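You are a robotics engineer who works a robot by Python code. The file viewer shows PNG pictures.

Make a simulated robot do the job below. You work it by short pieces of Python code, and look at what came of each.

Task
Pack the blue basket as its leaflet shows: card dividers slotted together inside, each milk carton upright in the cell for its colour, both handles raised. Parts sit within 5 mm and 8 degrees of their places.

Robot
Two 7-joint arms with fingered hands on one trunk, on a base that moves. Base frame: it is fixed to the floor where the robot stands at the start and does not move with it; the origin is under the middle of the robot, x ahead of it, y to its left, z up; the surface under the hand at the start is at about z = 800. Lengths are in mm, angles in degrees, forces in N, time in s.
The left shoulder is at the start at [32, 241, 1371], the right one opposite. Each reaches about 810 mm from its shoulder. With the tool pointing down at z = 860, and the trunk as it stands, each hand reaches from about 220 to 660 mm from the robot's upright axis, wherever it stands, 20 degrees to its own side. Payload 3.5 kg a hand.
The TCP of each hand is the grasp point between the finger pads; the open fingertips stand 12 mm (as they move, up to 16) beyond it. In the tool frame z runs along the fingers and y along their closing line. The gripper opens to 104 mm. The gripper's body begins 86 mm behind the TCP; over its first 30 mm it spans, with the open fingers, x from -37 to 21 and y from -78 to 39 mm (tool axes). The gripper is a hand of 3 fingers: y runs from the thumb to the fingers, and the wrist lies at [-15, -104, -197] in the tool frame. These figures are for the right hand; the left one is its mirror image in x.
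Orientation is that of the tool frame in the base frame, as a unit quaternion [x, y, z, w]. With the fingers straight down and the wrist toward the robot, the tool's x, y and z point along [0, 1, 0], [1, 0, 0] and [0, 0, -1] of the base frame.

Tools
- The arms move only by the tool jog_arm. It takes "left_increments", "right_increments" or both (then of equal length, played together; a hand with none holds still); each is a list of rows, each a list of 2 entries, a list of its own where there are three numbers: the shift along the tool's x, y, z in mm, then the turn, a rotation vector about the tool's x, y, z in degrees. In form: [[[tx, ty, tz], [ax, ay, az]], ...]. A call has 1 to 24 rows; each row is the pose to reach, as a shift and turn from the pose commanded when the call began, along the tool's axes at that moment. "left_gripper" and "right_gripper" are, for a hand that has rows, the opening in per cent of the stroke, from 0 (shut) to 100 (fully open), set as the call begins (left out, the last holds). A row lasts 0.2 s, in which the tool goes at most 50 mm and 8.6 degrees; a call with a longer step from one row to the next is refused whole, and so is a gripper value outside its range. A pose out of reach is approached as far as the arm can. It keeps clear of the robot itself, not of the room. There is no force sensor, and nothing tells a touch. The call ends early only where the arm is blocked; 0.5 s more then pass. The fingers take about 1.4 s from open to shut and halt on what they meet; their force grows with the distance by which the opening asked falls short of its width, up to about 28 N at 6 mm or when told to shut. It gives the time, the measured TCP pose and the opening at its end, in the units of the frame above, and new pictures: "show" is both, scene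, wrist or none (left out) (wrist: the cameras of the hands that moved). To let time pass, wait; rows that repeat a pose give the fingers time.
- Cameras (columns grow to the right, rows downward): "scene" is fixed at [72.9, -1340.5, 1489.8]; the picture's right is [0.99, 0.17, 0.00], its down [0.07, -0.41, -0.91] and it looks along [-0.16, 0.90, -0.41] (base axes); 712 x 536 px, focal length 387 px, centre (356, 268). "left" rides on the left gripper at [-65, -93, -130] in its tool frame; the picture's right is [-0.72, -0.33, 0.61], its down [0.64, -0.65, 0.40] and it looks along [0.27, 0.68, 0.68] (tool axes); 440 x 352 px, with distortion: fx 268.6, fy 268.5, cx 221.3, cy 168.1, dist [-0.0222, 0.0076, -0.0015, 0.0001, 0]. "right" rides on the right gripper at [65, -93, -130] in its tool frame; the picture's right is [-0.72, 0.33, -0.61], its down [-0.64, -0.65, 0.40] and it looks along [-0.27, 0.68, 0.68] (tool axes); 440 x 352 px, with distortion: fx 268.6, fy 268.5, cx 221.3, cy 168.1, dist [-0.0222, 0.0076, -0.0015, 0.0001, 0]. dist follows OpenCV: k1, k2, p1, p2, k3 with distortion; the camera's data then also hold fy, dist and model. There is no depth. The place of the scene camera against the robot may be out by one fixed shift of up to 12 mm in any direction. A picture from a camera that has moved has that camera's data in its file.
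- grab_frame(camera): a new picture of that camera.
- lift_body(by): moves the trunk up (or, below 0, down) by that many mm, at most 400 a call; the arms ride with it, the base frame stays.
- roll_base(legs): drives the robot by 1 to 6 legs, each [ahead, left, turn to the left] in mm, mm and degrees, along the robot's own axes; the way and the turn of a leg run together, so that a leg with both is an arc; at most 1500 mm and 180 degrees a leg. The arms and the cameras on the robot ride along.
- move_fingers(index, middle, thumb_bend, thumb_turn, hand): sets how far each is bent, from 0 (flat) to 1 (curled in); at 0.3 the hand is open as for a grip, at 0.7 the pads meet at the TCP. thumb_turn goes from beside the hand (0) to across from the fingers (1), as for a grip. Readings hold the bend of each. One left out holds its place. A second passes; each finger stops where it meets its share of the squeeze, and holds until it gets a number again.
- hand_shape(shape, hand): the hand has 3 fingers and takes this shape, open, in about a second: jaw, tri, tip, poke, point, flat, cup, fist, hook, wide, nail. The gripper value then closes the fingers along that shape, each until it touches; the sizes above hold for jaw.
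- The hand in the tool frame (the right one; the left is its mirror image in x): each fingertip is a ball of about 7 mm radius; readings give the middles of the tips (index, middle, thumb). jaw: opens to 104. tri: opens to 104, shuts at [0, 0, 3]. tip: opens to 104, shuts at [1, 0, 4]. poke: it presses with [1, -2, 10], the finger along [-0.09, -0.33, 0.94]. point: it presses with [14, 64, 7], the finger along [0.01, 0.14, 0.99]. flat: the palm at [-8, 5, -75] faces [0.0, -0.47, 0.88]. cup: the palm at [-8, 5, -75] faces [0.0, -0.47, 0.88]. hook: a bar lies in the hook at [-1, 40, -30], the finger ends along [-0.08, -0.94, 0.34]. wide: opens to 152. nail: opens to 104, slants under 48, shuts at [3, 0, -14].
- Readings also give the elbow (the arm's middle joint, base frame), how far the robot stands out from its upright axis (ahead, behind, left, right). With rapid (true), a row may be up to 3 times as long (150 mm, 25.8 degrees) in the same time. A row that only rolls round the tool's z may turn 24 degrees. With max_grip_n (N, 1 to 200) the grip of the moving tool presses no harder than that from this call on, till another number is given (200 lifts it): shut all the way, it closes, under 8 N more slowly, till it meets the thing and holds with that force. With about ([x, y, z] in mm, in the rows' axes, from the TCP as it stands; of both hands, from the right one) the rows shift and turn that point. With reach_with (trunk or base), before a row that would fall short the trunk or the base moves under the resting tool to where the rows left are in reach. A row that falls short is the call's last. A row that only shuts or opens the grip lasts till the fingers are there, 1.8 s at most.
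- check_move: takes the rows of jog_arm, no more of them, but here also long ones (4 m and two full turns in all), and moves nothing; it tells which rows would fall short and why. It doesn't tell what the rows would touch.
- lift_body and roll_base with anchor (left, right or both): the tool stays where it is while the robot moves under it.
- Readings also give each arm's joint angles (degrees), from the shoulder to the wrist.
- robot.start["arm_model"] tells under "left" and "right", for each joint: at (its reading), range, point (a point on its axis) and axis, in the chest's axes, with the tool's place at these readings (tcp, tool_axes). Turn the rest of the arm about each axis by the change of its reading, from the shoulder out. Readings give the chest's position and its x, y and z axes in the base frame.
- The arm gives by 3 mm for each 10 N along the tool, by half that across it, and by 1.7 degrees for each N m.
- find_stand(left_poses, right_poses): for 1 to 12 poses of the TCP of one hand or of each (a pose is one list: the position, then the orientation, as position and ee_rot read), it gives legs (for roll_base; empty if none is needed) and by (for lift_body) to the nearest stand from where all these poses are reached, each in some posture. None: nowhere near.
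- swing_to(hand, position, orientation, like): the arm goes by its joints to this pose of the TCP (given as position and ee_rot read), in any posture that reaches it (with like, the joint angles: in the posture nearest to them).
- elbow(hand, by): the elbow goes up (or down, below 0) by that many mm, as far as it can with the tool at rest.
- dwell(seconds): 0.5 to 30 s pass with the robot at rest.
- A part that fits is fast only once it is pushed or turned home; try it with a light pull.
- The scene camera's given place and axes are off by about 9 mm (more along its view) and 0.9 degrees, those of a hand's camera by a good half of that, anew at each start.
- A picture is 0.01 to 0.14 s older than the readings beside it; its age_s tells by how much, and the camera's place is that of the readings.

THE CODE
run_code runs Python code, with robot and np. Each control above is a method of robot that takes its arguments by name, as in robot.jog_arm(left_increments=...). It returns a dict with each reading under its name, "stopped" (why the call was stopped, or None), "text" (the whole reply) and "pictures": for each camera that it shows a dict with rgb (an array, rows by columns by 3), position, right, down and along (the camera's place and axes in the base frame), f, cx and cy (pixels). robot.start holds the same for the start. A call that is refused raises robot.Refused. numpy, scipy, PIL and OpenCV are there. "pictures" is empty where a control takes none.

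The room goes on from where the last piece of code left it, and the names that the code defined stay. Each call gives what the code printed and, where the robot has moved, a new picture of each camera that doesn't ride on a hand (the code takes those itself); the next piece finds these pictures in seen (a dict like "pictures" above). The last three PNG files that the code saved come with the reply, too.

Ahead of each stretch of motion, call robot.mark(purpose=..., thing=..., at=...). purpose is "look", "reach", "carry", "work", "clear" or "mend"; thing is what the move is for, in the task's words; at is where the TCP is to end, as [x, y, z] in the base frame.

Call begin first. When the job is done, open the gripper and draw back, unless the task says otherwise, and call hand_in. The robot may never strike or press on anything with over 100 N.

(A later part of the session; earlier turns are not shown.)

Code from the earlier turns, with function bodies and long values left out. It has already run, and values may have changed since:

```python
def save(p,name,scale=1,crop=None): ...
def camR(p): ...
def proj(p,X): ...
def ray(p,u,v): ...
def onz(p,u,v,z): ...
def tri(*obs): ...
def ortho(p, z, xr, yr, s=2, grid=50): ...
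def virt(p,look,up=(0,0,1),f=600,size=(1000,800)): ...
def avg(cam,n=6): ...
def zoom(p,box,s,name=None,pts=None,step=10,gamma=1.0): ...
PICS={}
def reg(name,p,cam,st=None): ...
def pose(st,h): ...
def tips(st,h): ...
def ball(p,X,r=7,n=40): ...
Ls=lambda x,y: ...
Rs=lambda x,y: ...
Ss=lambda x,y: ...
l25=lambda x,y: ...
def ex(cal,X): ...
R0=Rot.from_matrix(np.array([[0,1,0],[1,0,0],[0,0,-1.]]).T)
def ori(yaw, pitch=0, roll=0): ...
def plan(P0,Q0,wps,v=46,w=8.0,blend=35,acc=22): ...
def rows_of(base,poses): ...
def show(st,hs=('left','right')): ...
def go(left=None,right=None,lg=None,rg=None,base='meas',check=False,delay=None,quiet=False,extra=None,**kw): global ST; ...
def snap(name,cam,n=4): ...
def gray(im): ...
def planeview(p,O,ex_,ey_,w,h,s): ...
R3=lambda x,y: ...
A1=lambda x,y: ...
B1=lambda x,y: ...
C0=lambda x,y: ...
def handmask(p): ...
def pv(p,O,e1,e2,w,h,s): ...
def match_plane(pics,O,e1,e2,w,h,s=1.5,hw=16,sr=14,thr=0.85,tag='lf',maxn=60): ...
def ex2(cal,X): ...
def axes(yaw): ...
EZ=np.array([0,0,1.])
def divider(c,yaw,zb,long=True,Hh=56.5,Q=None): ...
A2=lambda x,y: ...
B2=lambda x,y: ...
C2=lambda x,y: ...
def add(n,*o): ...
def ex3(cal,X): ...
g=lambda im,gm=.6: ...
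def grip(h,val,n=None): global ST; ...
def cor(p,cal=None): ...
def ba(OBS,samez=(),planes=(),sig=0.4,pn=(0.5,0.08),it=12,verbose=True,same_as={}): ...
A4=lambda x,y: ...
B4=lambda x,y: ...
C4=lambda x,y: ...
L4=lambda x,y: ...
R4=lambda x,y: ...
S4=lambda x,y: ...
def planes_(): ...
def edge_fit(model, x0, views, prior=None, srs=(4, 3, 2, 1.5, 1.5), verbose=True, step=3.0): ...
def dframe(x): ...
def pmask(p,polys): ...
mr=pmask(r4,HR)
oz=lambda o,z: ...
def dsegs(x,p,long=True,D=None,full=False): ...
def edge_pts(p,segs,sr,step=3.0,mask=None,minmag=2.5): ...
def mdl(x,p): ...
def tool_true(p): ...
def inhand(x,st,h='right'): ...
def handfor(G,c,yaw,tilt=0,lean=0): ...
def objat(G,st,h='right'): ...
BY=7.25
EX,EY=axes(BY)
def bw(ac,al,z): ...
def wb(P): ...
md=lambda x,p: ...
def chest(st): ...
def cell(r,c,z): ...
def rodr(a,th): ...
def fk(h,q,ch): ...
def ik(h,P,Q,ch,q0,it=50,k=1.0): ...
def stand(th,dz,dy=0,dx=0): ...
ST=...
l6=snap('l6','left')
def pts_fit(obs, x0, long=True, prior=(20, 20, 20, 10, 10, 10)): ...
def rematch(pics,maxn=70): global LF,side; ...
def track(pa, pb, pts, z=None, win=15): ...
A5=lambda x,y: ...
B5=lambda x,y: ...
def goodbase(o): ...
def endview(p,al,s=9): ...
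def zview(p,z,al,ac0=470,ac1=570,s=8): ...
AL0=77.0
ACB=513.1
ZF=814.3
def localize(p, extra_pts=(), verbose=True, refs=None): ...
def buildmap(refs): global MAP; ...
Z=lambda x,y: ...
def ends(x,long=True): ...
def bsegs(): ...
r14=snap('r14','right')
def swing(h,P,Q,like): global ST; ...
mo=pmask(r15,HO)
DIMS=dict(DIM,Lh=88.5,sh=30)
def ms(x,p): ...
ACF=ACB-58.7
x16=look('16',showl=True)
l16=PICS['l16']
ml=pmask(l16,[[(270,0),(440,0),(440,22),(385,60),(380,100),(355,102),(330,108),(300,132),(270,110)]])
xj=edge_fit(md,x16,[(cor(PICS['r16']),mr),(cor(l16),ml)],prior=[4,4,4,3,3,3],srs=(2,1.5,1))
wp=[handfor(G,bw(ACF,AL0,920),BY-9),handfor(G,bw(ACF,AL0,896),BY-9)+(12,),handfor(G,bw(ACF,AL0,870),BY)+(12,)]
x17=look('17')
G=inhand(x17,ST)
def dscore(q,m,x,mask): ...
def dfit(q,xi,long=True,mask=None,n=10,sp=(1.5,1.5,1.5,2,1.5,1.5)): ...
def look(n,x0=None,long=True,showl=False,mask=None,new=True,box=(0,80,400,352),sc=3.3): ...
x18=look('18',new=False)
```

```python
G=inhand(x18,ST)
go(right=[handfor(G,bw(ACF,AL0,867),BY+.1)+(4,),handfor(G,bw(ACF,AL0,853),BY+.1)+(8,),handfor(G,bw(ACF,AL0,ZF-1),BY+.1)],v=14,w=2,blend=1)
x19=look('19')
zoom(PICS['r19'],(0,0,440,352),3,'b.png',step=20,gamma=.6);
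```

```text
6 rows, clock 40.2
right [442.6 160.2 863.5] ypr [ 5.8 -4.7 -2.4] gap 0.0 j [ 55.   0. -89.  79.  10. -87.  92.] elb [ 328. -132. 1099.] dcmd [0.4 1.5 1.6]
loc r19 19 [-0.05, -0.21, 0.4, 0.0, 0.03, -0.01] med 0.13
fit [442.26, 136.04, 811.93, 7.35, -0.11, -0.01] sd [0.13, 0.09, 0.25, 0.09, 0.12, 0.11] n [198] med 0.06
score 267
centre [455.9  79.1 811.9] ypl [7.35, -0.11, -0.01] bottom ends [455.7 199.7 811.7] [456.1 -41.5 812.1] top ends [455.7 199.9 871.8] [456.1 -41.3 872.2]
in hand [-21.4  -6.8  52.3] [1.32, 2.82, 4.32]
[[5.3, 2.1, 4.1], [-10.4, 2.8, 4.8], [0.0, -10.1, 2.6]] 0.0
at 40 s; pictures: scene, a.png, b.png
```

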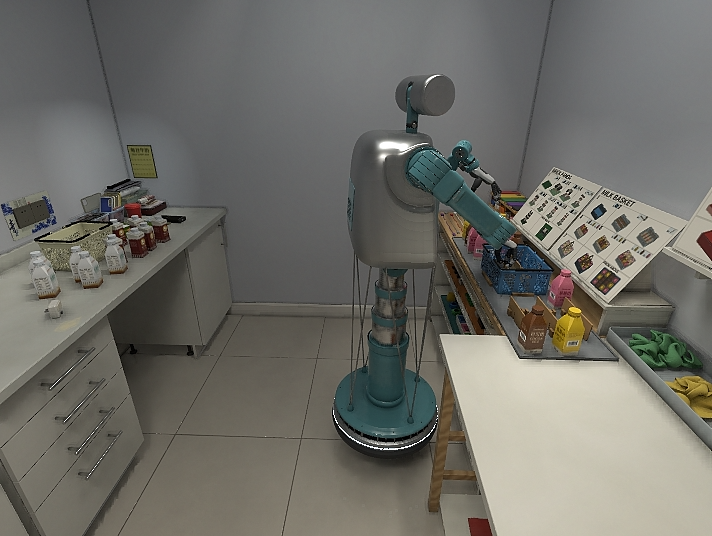

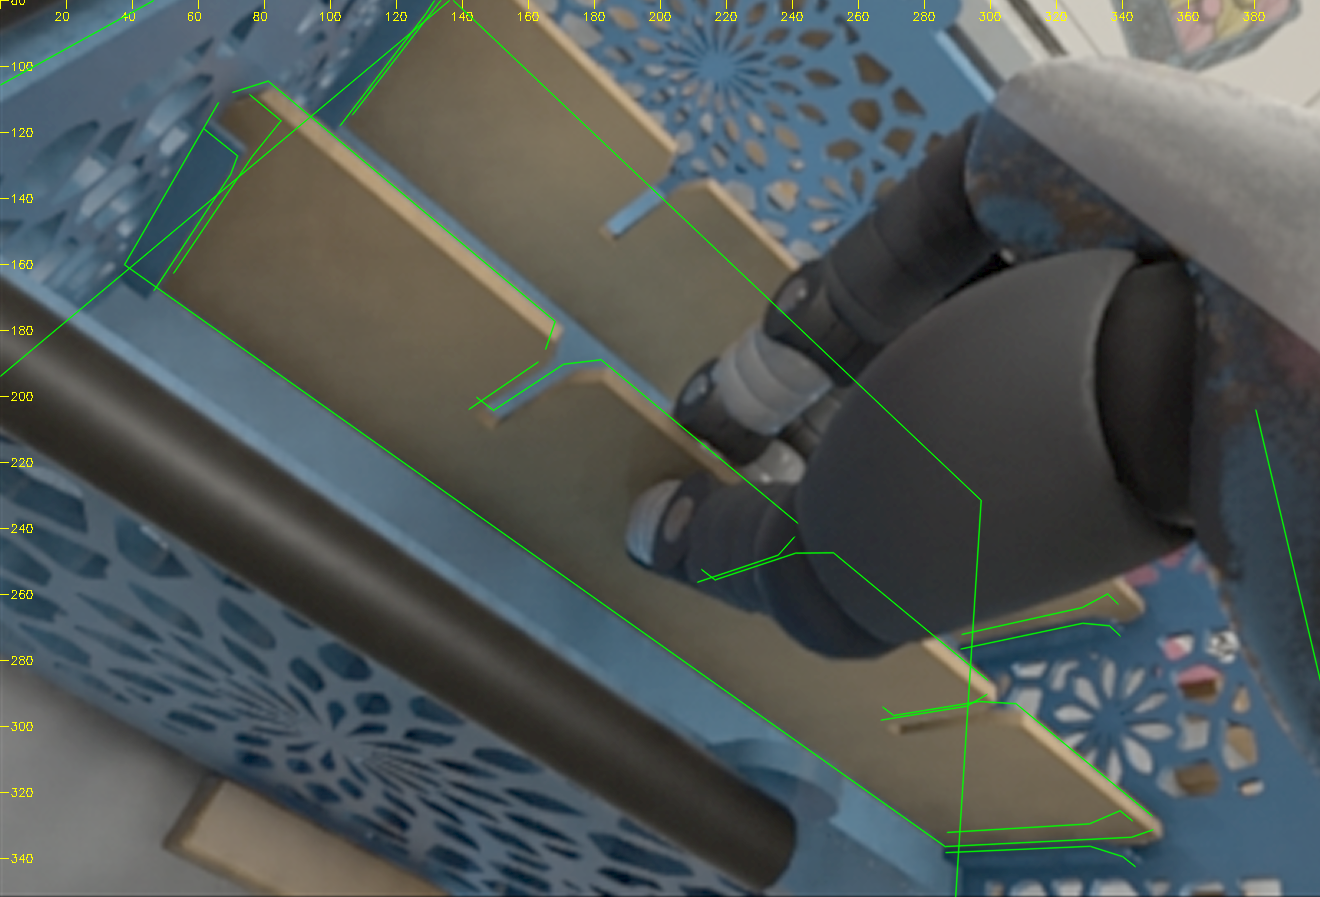

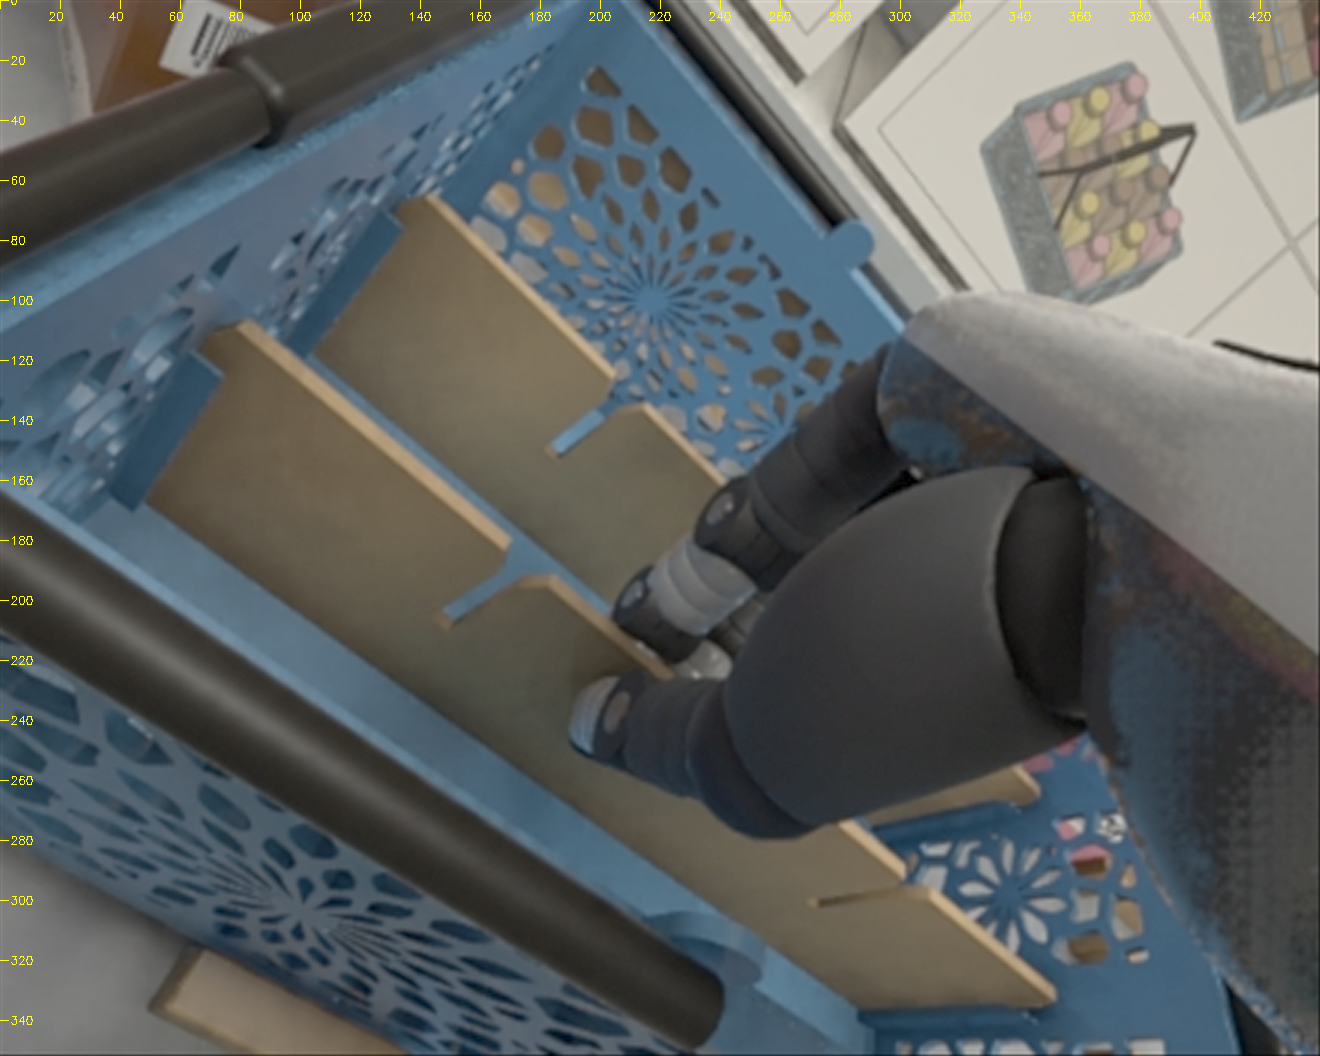

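```python
DIMS.update(Lh=86.6)
P,Q=pose(ST,'right')
robot.mark(purpose='clear',thing='long card divider',at=(P+[0,0,95]).tolist())
grip('right',28)
r20=snap('r20','right')
xS=np.r_[bw(483.9,-252.3,809.5),7.35,0,0]; g=np.r_[xS[:2],857]+2*EX
robot.mark(purpose='reach',thing='short card divider',at=g.tolist())
wp=[(P+[0,0,35],None,30),(P+[0,0,108],ori(BY)),(g+110*EZ+70*EY,ori(BY)),(g+45*EZ,ori(7.35)),(g,ori(7.35),22)]
go(right=wp,blend=45)
r21=snap('r21','right'); q=localize(r21)
zoom(q,(0,0,440,352),2.5,'a.png',step=20,gamma=.7,pts=[np.array(s_) for s_ in dsegs(xS,q,False,None,True)])
x=dfit(q,xS,False,mo,n=3); ends(x,False); print(inhand(x,ST)[0])
Gs=inhand(xS,ST); ACM=(ACB+ACF)/2+0.2
for al in (AL0+58.5,AL0,AL0-58.5):
    for z in (930,ZF):
        Pp,Qp=handfor(Gs,bw(ACM,al,z),BY+90); print(Pp,[np.round(a) for a in ik('right',Pp,Qp,chest(ST),ST['right_joint angles'])])
```

```text
grip right gap 28.3 [[6.3, 21.1, 3.2], [-11.0, 22.5, 4.0], [-0.4, -23.0, 3.5]] [442.8, 160.1, 863.8] 41.8 None
14 rows, clock 45.1
right [ 511.9 -189.9  859.7] ypr [ 7.7 -0.  -0.2] gap 28.7 j [ 44.  63. -76. 109.  19. -54.  76.] elb [ 279. -436. 1167.] dcmd [-2.2  0.3  3. ]
localize: too few 1
fit [512.5, -191.15, 808.78, 7.37, -0.03, -0.32] sd [0.12, 0.07, 0.3, 0.14, 0.18, 0.13] n [104] med 0.06
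score 139
centre [ 484.3 -254.3  808.8] ypl [7.37, -0.03, -0.32] bottom ends [ 484.1 -167.7  808.7] [ 484.5 -340.9  808.8] top ends [ 483.8 -167.7  868.8] [ 484.1 -340.9  868.9]
[-1.2  0.4 50.9]
[463.7 195.5 980.2] [array([ 77.,  10., -85.,  70.,  90., -53., -29.]), np.float64(0.0), np.float64(33.0), np.int64(2), array([ 392., -166., 1204.])]
[463.7 195.5 864.5] [array([ 67.,   3., -91.,  52.,  96., -43., -45.]), np.float64(0.0), np.float64(26.0), np.int64(2), array([ 365., -137., 1155.])]
[471.  137.5 980.2] [array([ 77.,  21., -86.,  80.,  92., -52., -30.]), np.float64(0.0), np.float64(44.0), np.int64(2), array([ 398., -223., 1207.])]
[471.  137.5 864.5] [array([ 69.,  15., -94.,  65.,  98., -40., -44.]), np.float64(0.0), np.float64(38.0), np.int64(2), array([ 380., -197., 1162.])]
[478.4  79.5 980.2] [array([ 77.,  31., -86.,  87.,  95., -52., -33.]), np.float64(0.0), np.float64(54.0), np.int64(2), array([ 394., -276., 1212.])]
[478.4  79.5 864.5] [array([ 69.,  25., -95.,  73., 100., -40., -47.]), np.float64(0.0), np.float64(48.0), np.int64(2), array([ 383., -249., 1169.])]
at 45 s; pictures: scene, a.png
```

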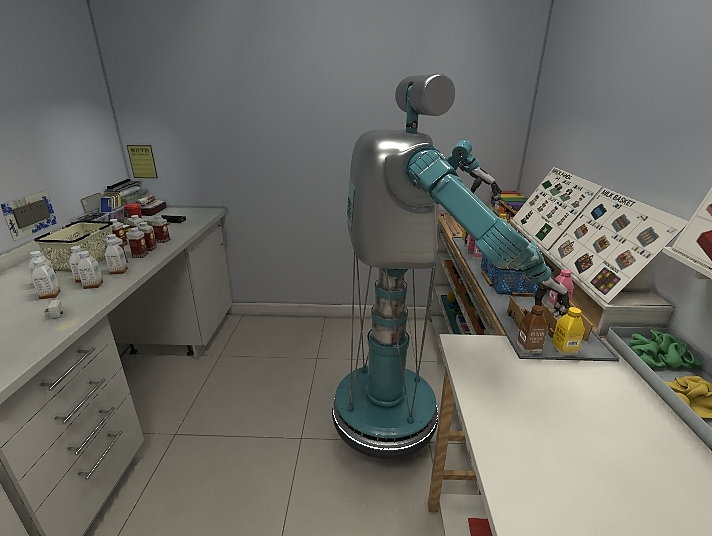

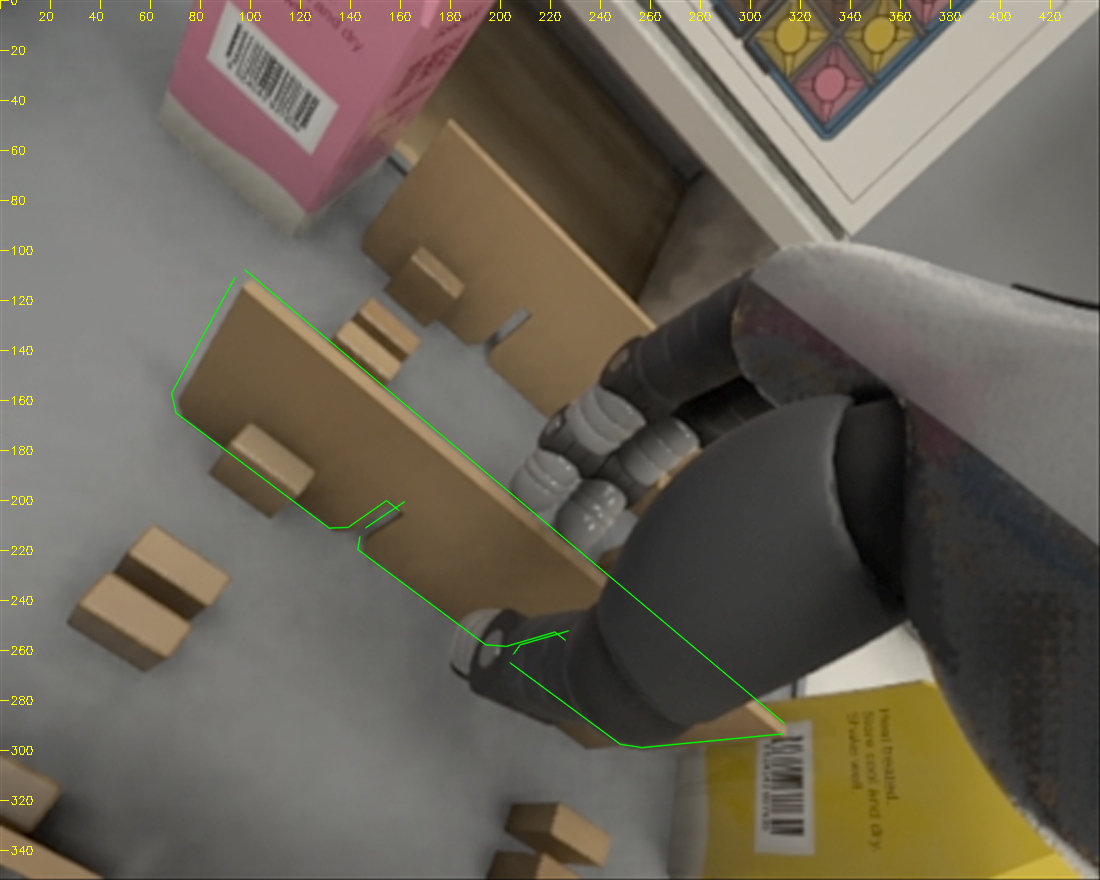

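```python
grip('right',0,9)
G=inhand(x,r21['st']); G=(G[0]+[0,-2,0],G[1]); P,Q=pose(ST,'right')
def carry_short(al,zend=926):
    P,Q=pose(ST,'right'); end=handfor(G,bw(ACM,al,zend),BY+90); a0=wb(P)
    wp=[(P+45*EZ,None,22),(bw(a0[0]+0.25*(ACM-a0[0]),a0[1]+25,1005),ori(BY+8)),(bw(ACM,-60 if al>50 else -80,1008),ori(BY+55)),(end[0]+22*EZ-8*EY,ori(BY+88)),end]
    robot.mark(purpose='carry',thing='short card divider',at=handfor(G,bw(ACM,al,ZF),BY+90)[0].tolist())
    go(right=wp,blend=45)
carry_short(AL0+58.5)
x22=look('22',long=False,showl=True,box=(0,0,440,352),sc=3)
```

```text
grip right gap 0.2 [[6.4, 4.3, 3.9], [-11.1, 4.3, 4.5], [0.0, -8.8, 3.2]] [513.4, -189.1, 857.9] 46.7 None
16 rows, clock 50.6
right [463.4 196.3 974.7] ypr [97.3 -0.  -0.1] gap 0.2 j [ 72.   9. -78.  69.  84. -57. -30.] elb [ 387. -163. 1185.] dcmd [-0.1  0.1 -1. ]
localize: too few 0
fit [464.64, 190.24, 926.06, 100.97, 0.42, 1.39] sd [0.06, 0.1, 0.23, 0.09, 0.16, 0.09] n [156] med 0.1
score 203
centre [484.9 130.1 926.1] ypl [100.97, 0.42, 1.39] bottom ends [398.5 124.5 926.7] [571.3 135.7 925.4] top ends [398.9 125.9 986.8] [571.7 137.2 985.5]
in hand [-0.5 -6.1 48.7] [3.63, 0.41, 1.28]
loc l22 37 [0.15, -0.19, -0.19, -0.02, -0.0, -0.02] med 0.05
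[[6.6, 3.4, 4.6], [-11.1, 4.3, 4.5], [0.0, -8.8, 3.2]] 0.2
at 51 s; pictures: scene, a.png, b.png
```

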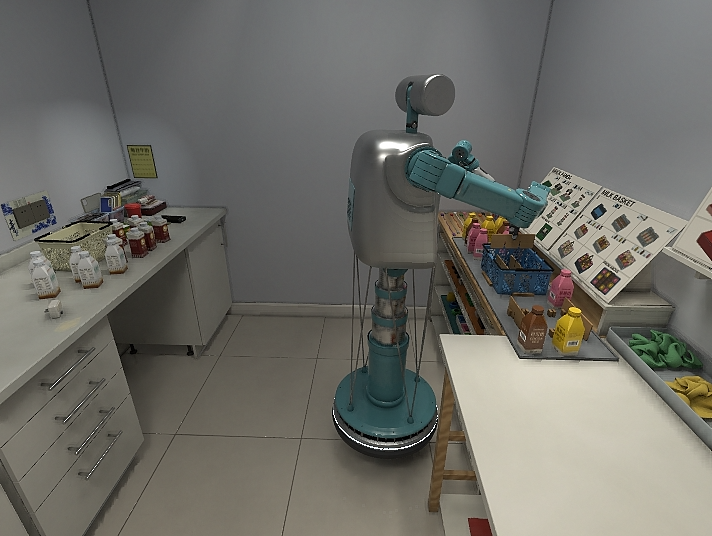

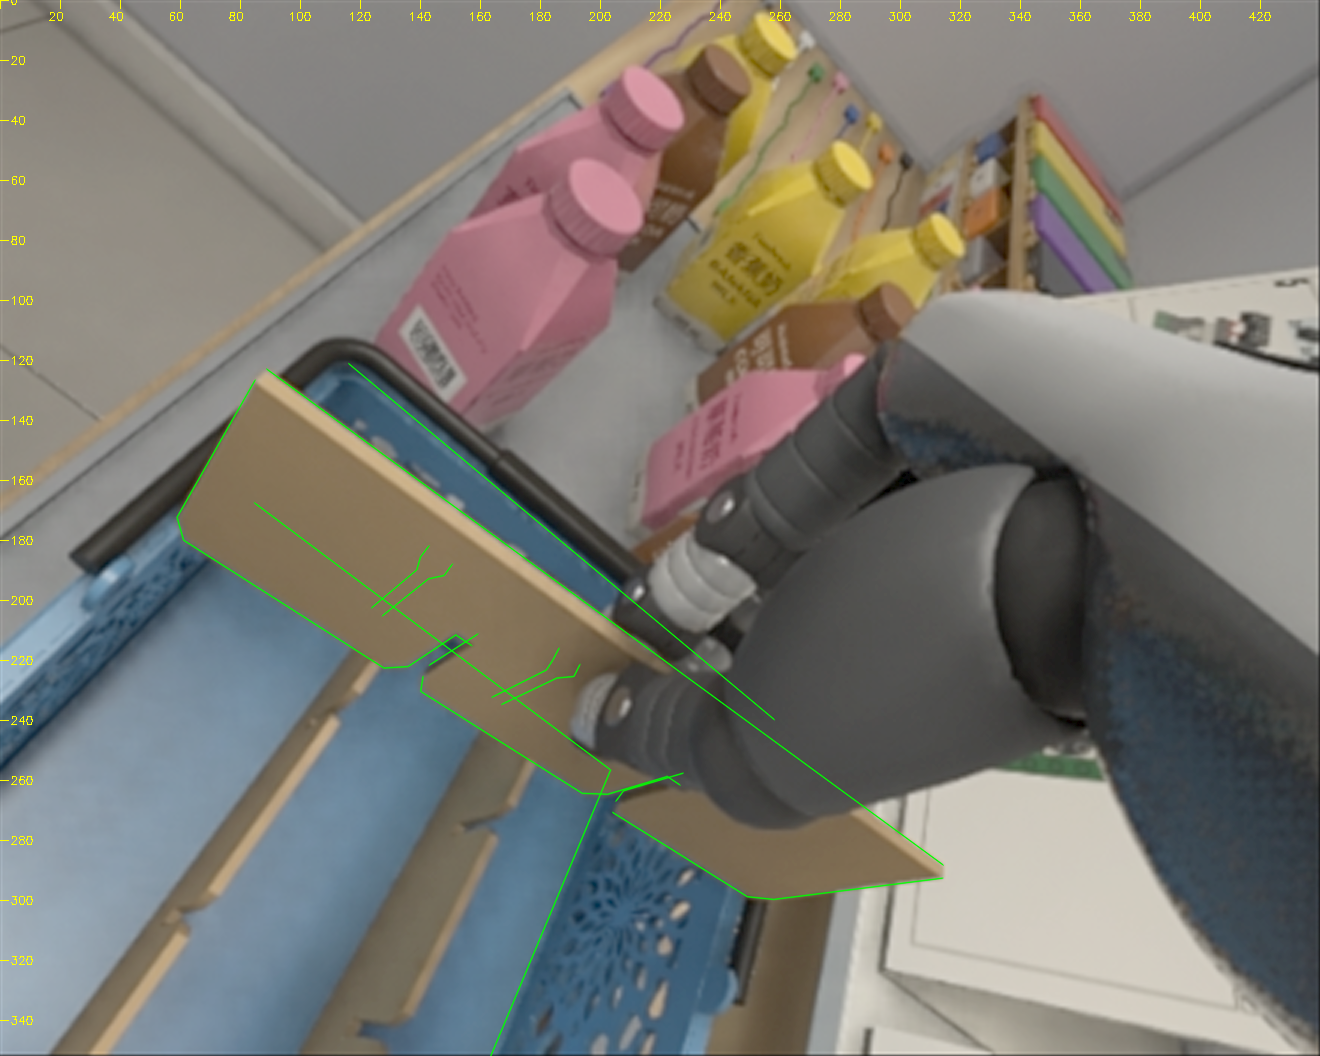

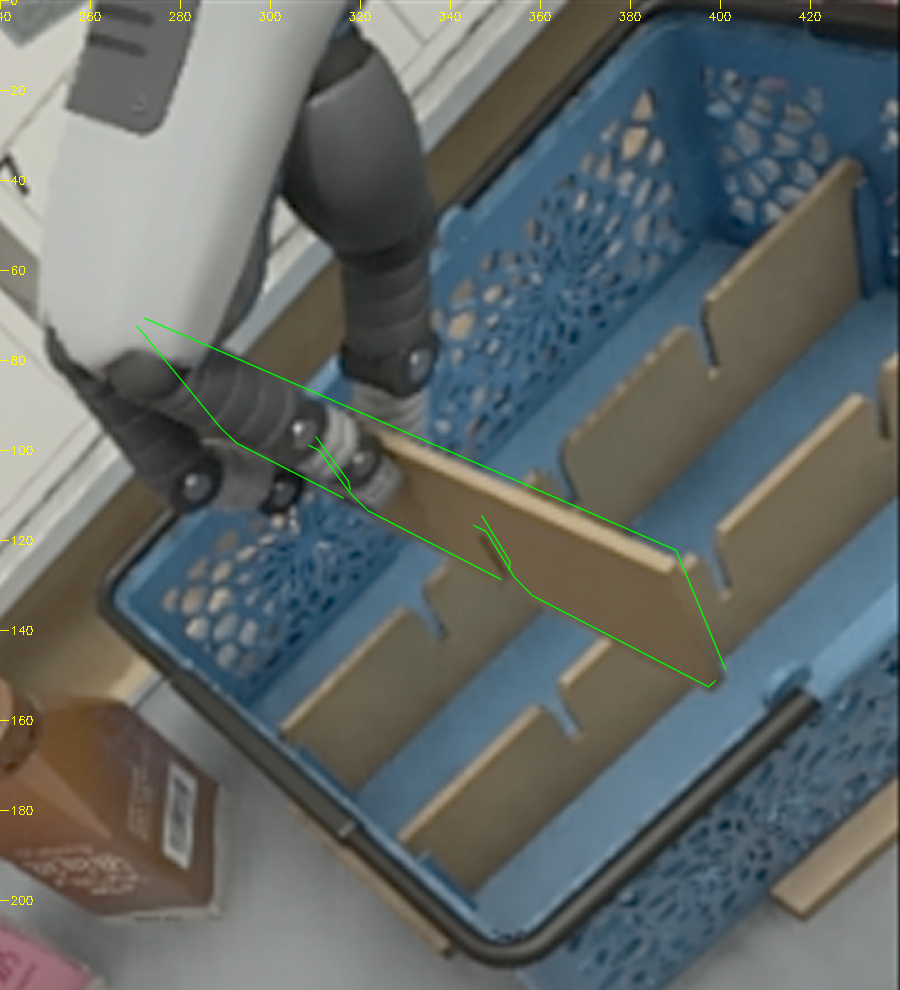

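```python
r22=PICS['r22']; l22=PICS['l22']
zoom(r22,(10,205,260,352),6,'a.png',gamma=.6)
zoom(l22,(295,30,440,200),7,'b.png',gamma=.6)
zoom(r22,(150,0,340,135),7,'c.png',gamma=.7);
```

```text
at 51 s; pictures: a.png, b.png, c.png
```

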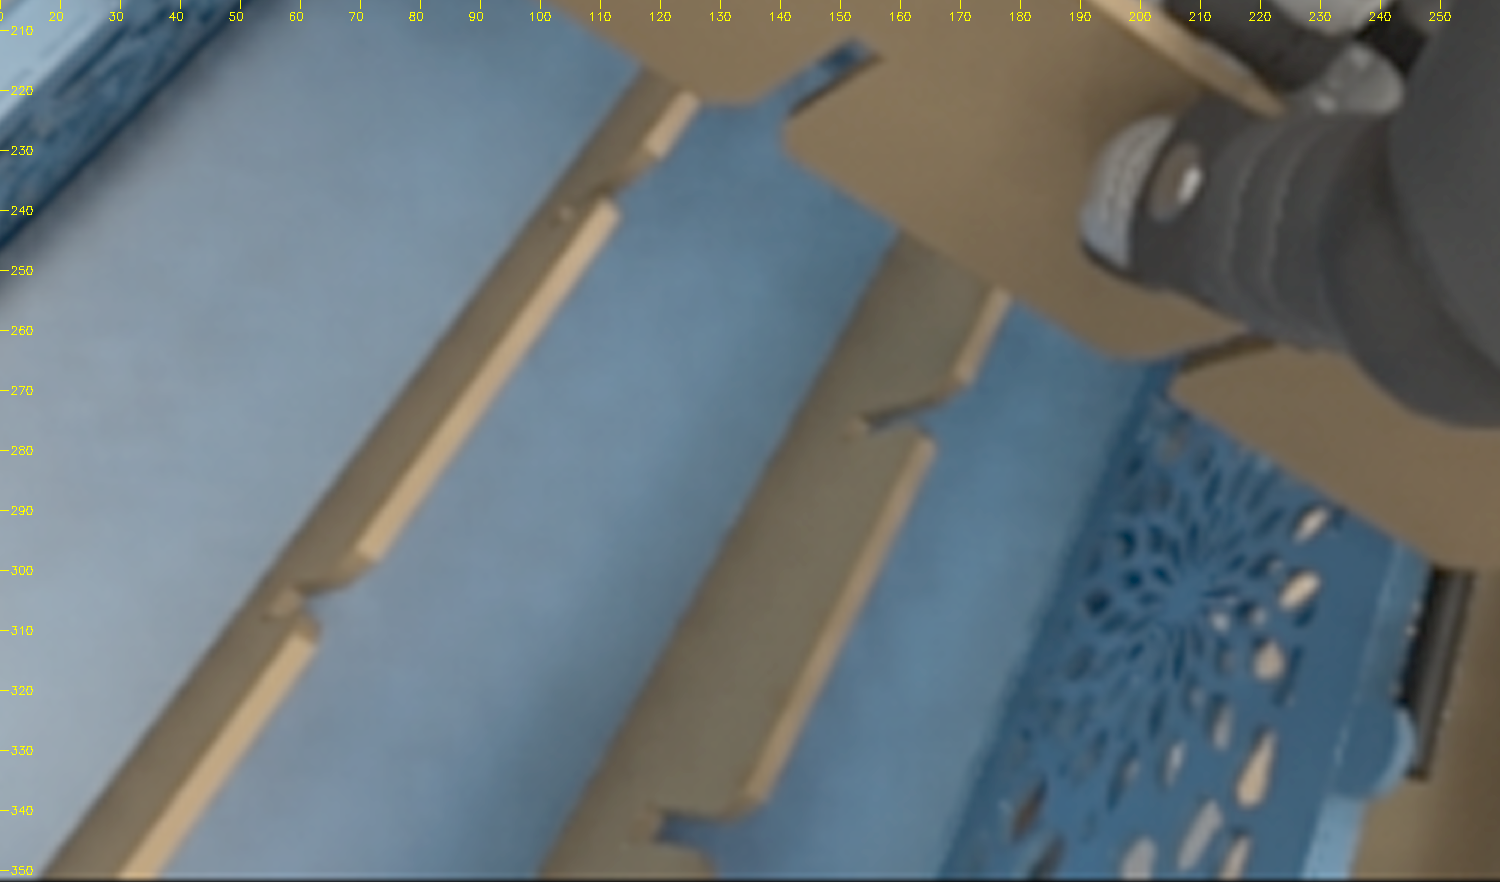

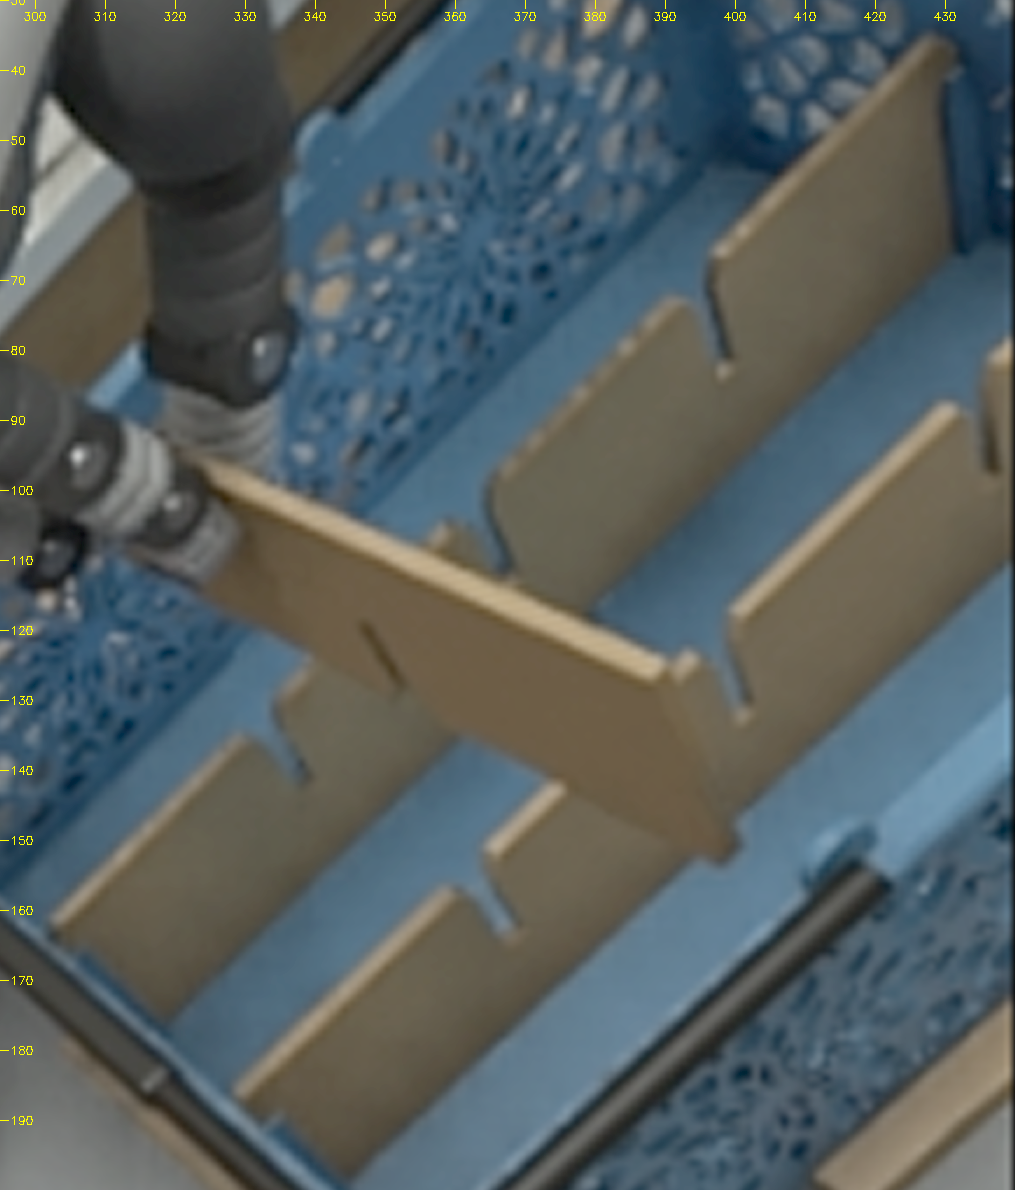

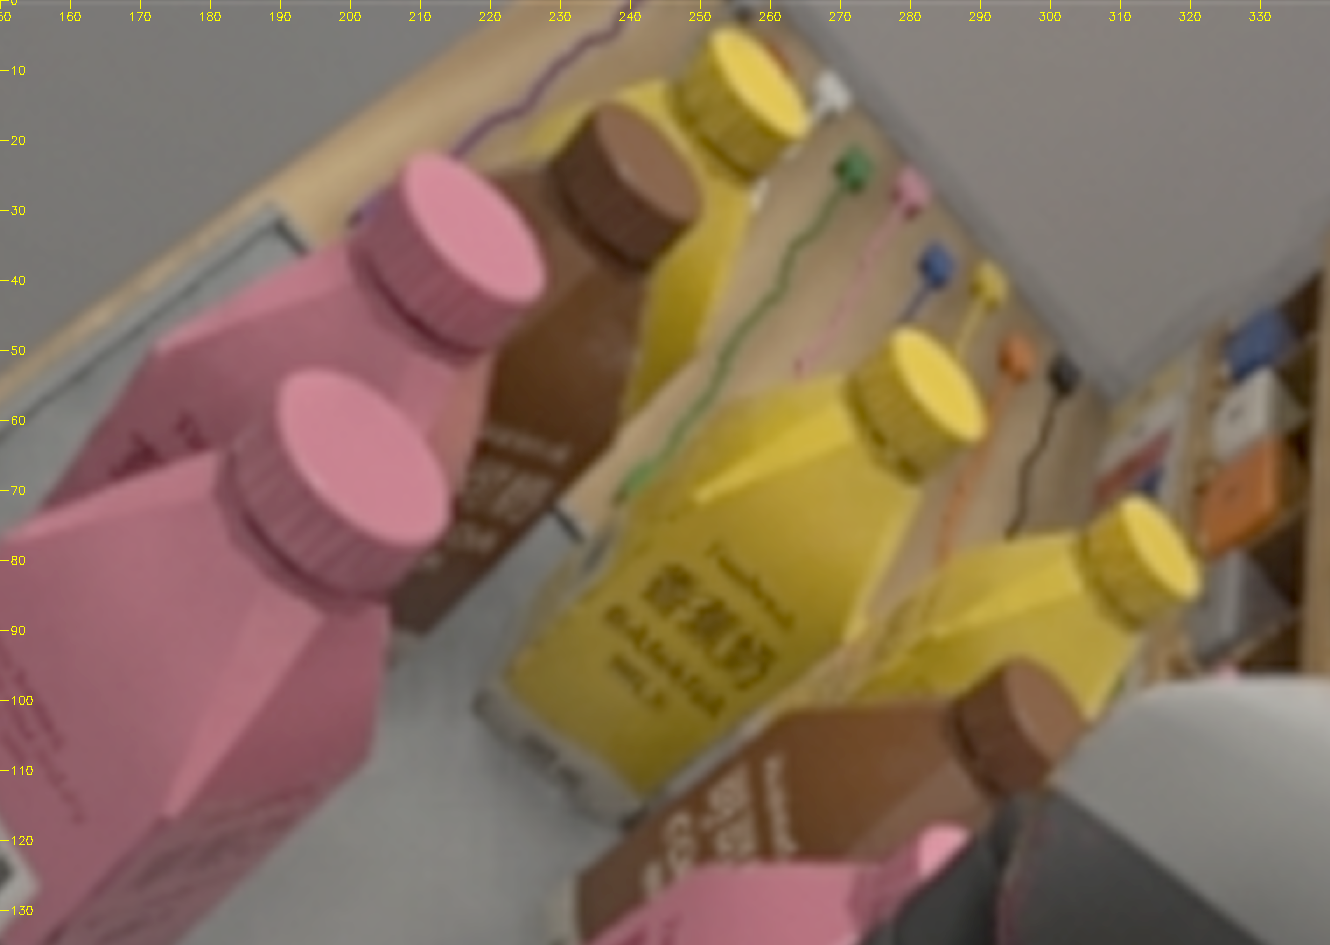

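```python
zoom(r20,(60,50,330,310),5,'a.png',gamma=.6)
zoom(r14,(20,60,160,260),6,'b.png',gamma=.6)
zoom(l6,(100,140,345,352),5.5,'c.png',gamma=.7);
```

```text
at 51 s; pictures: a.png, b.png, c.png
```

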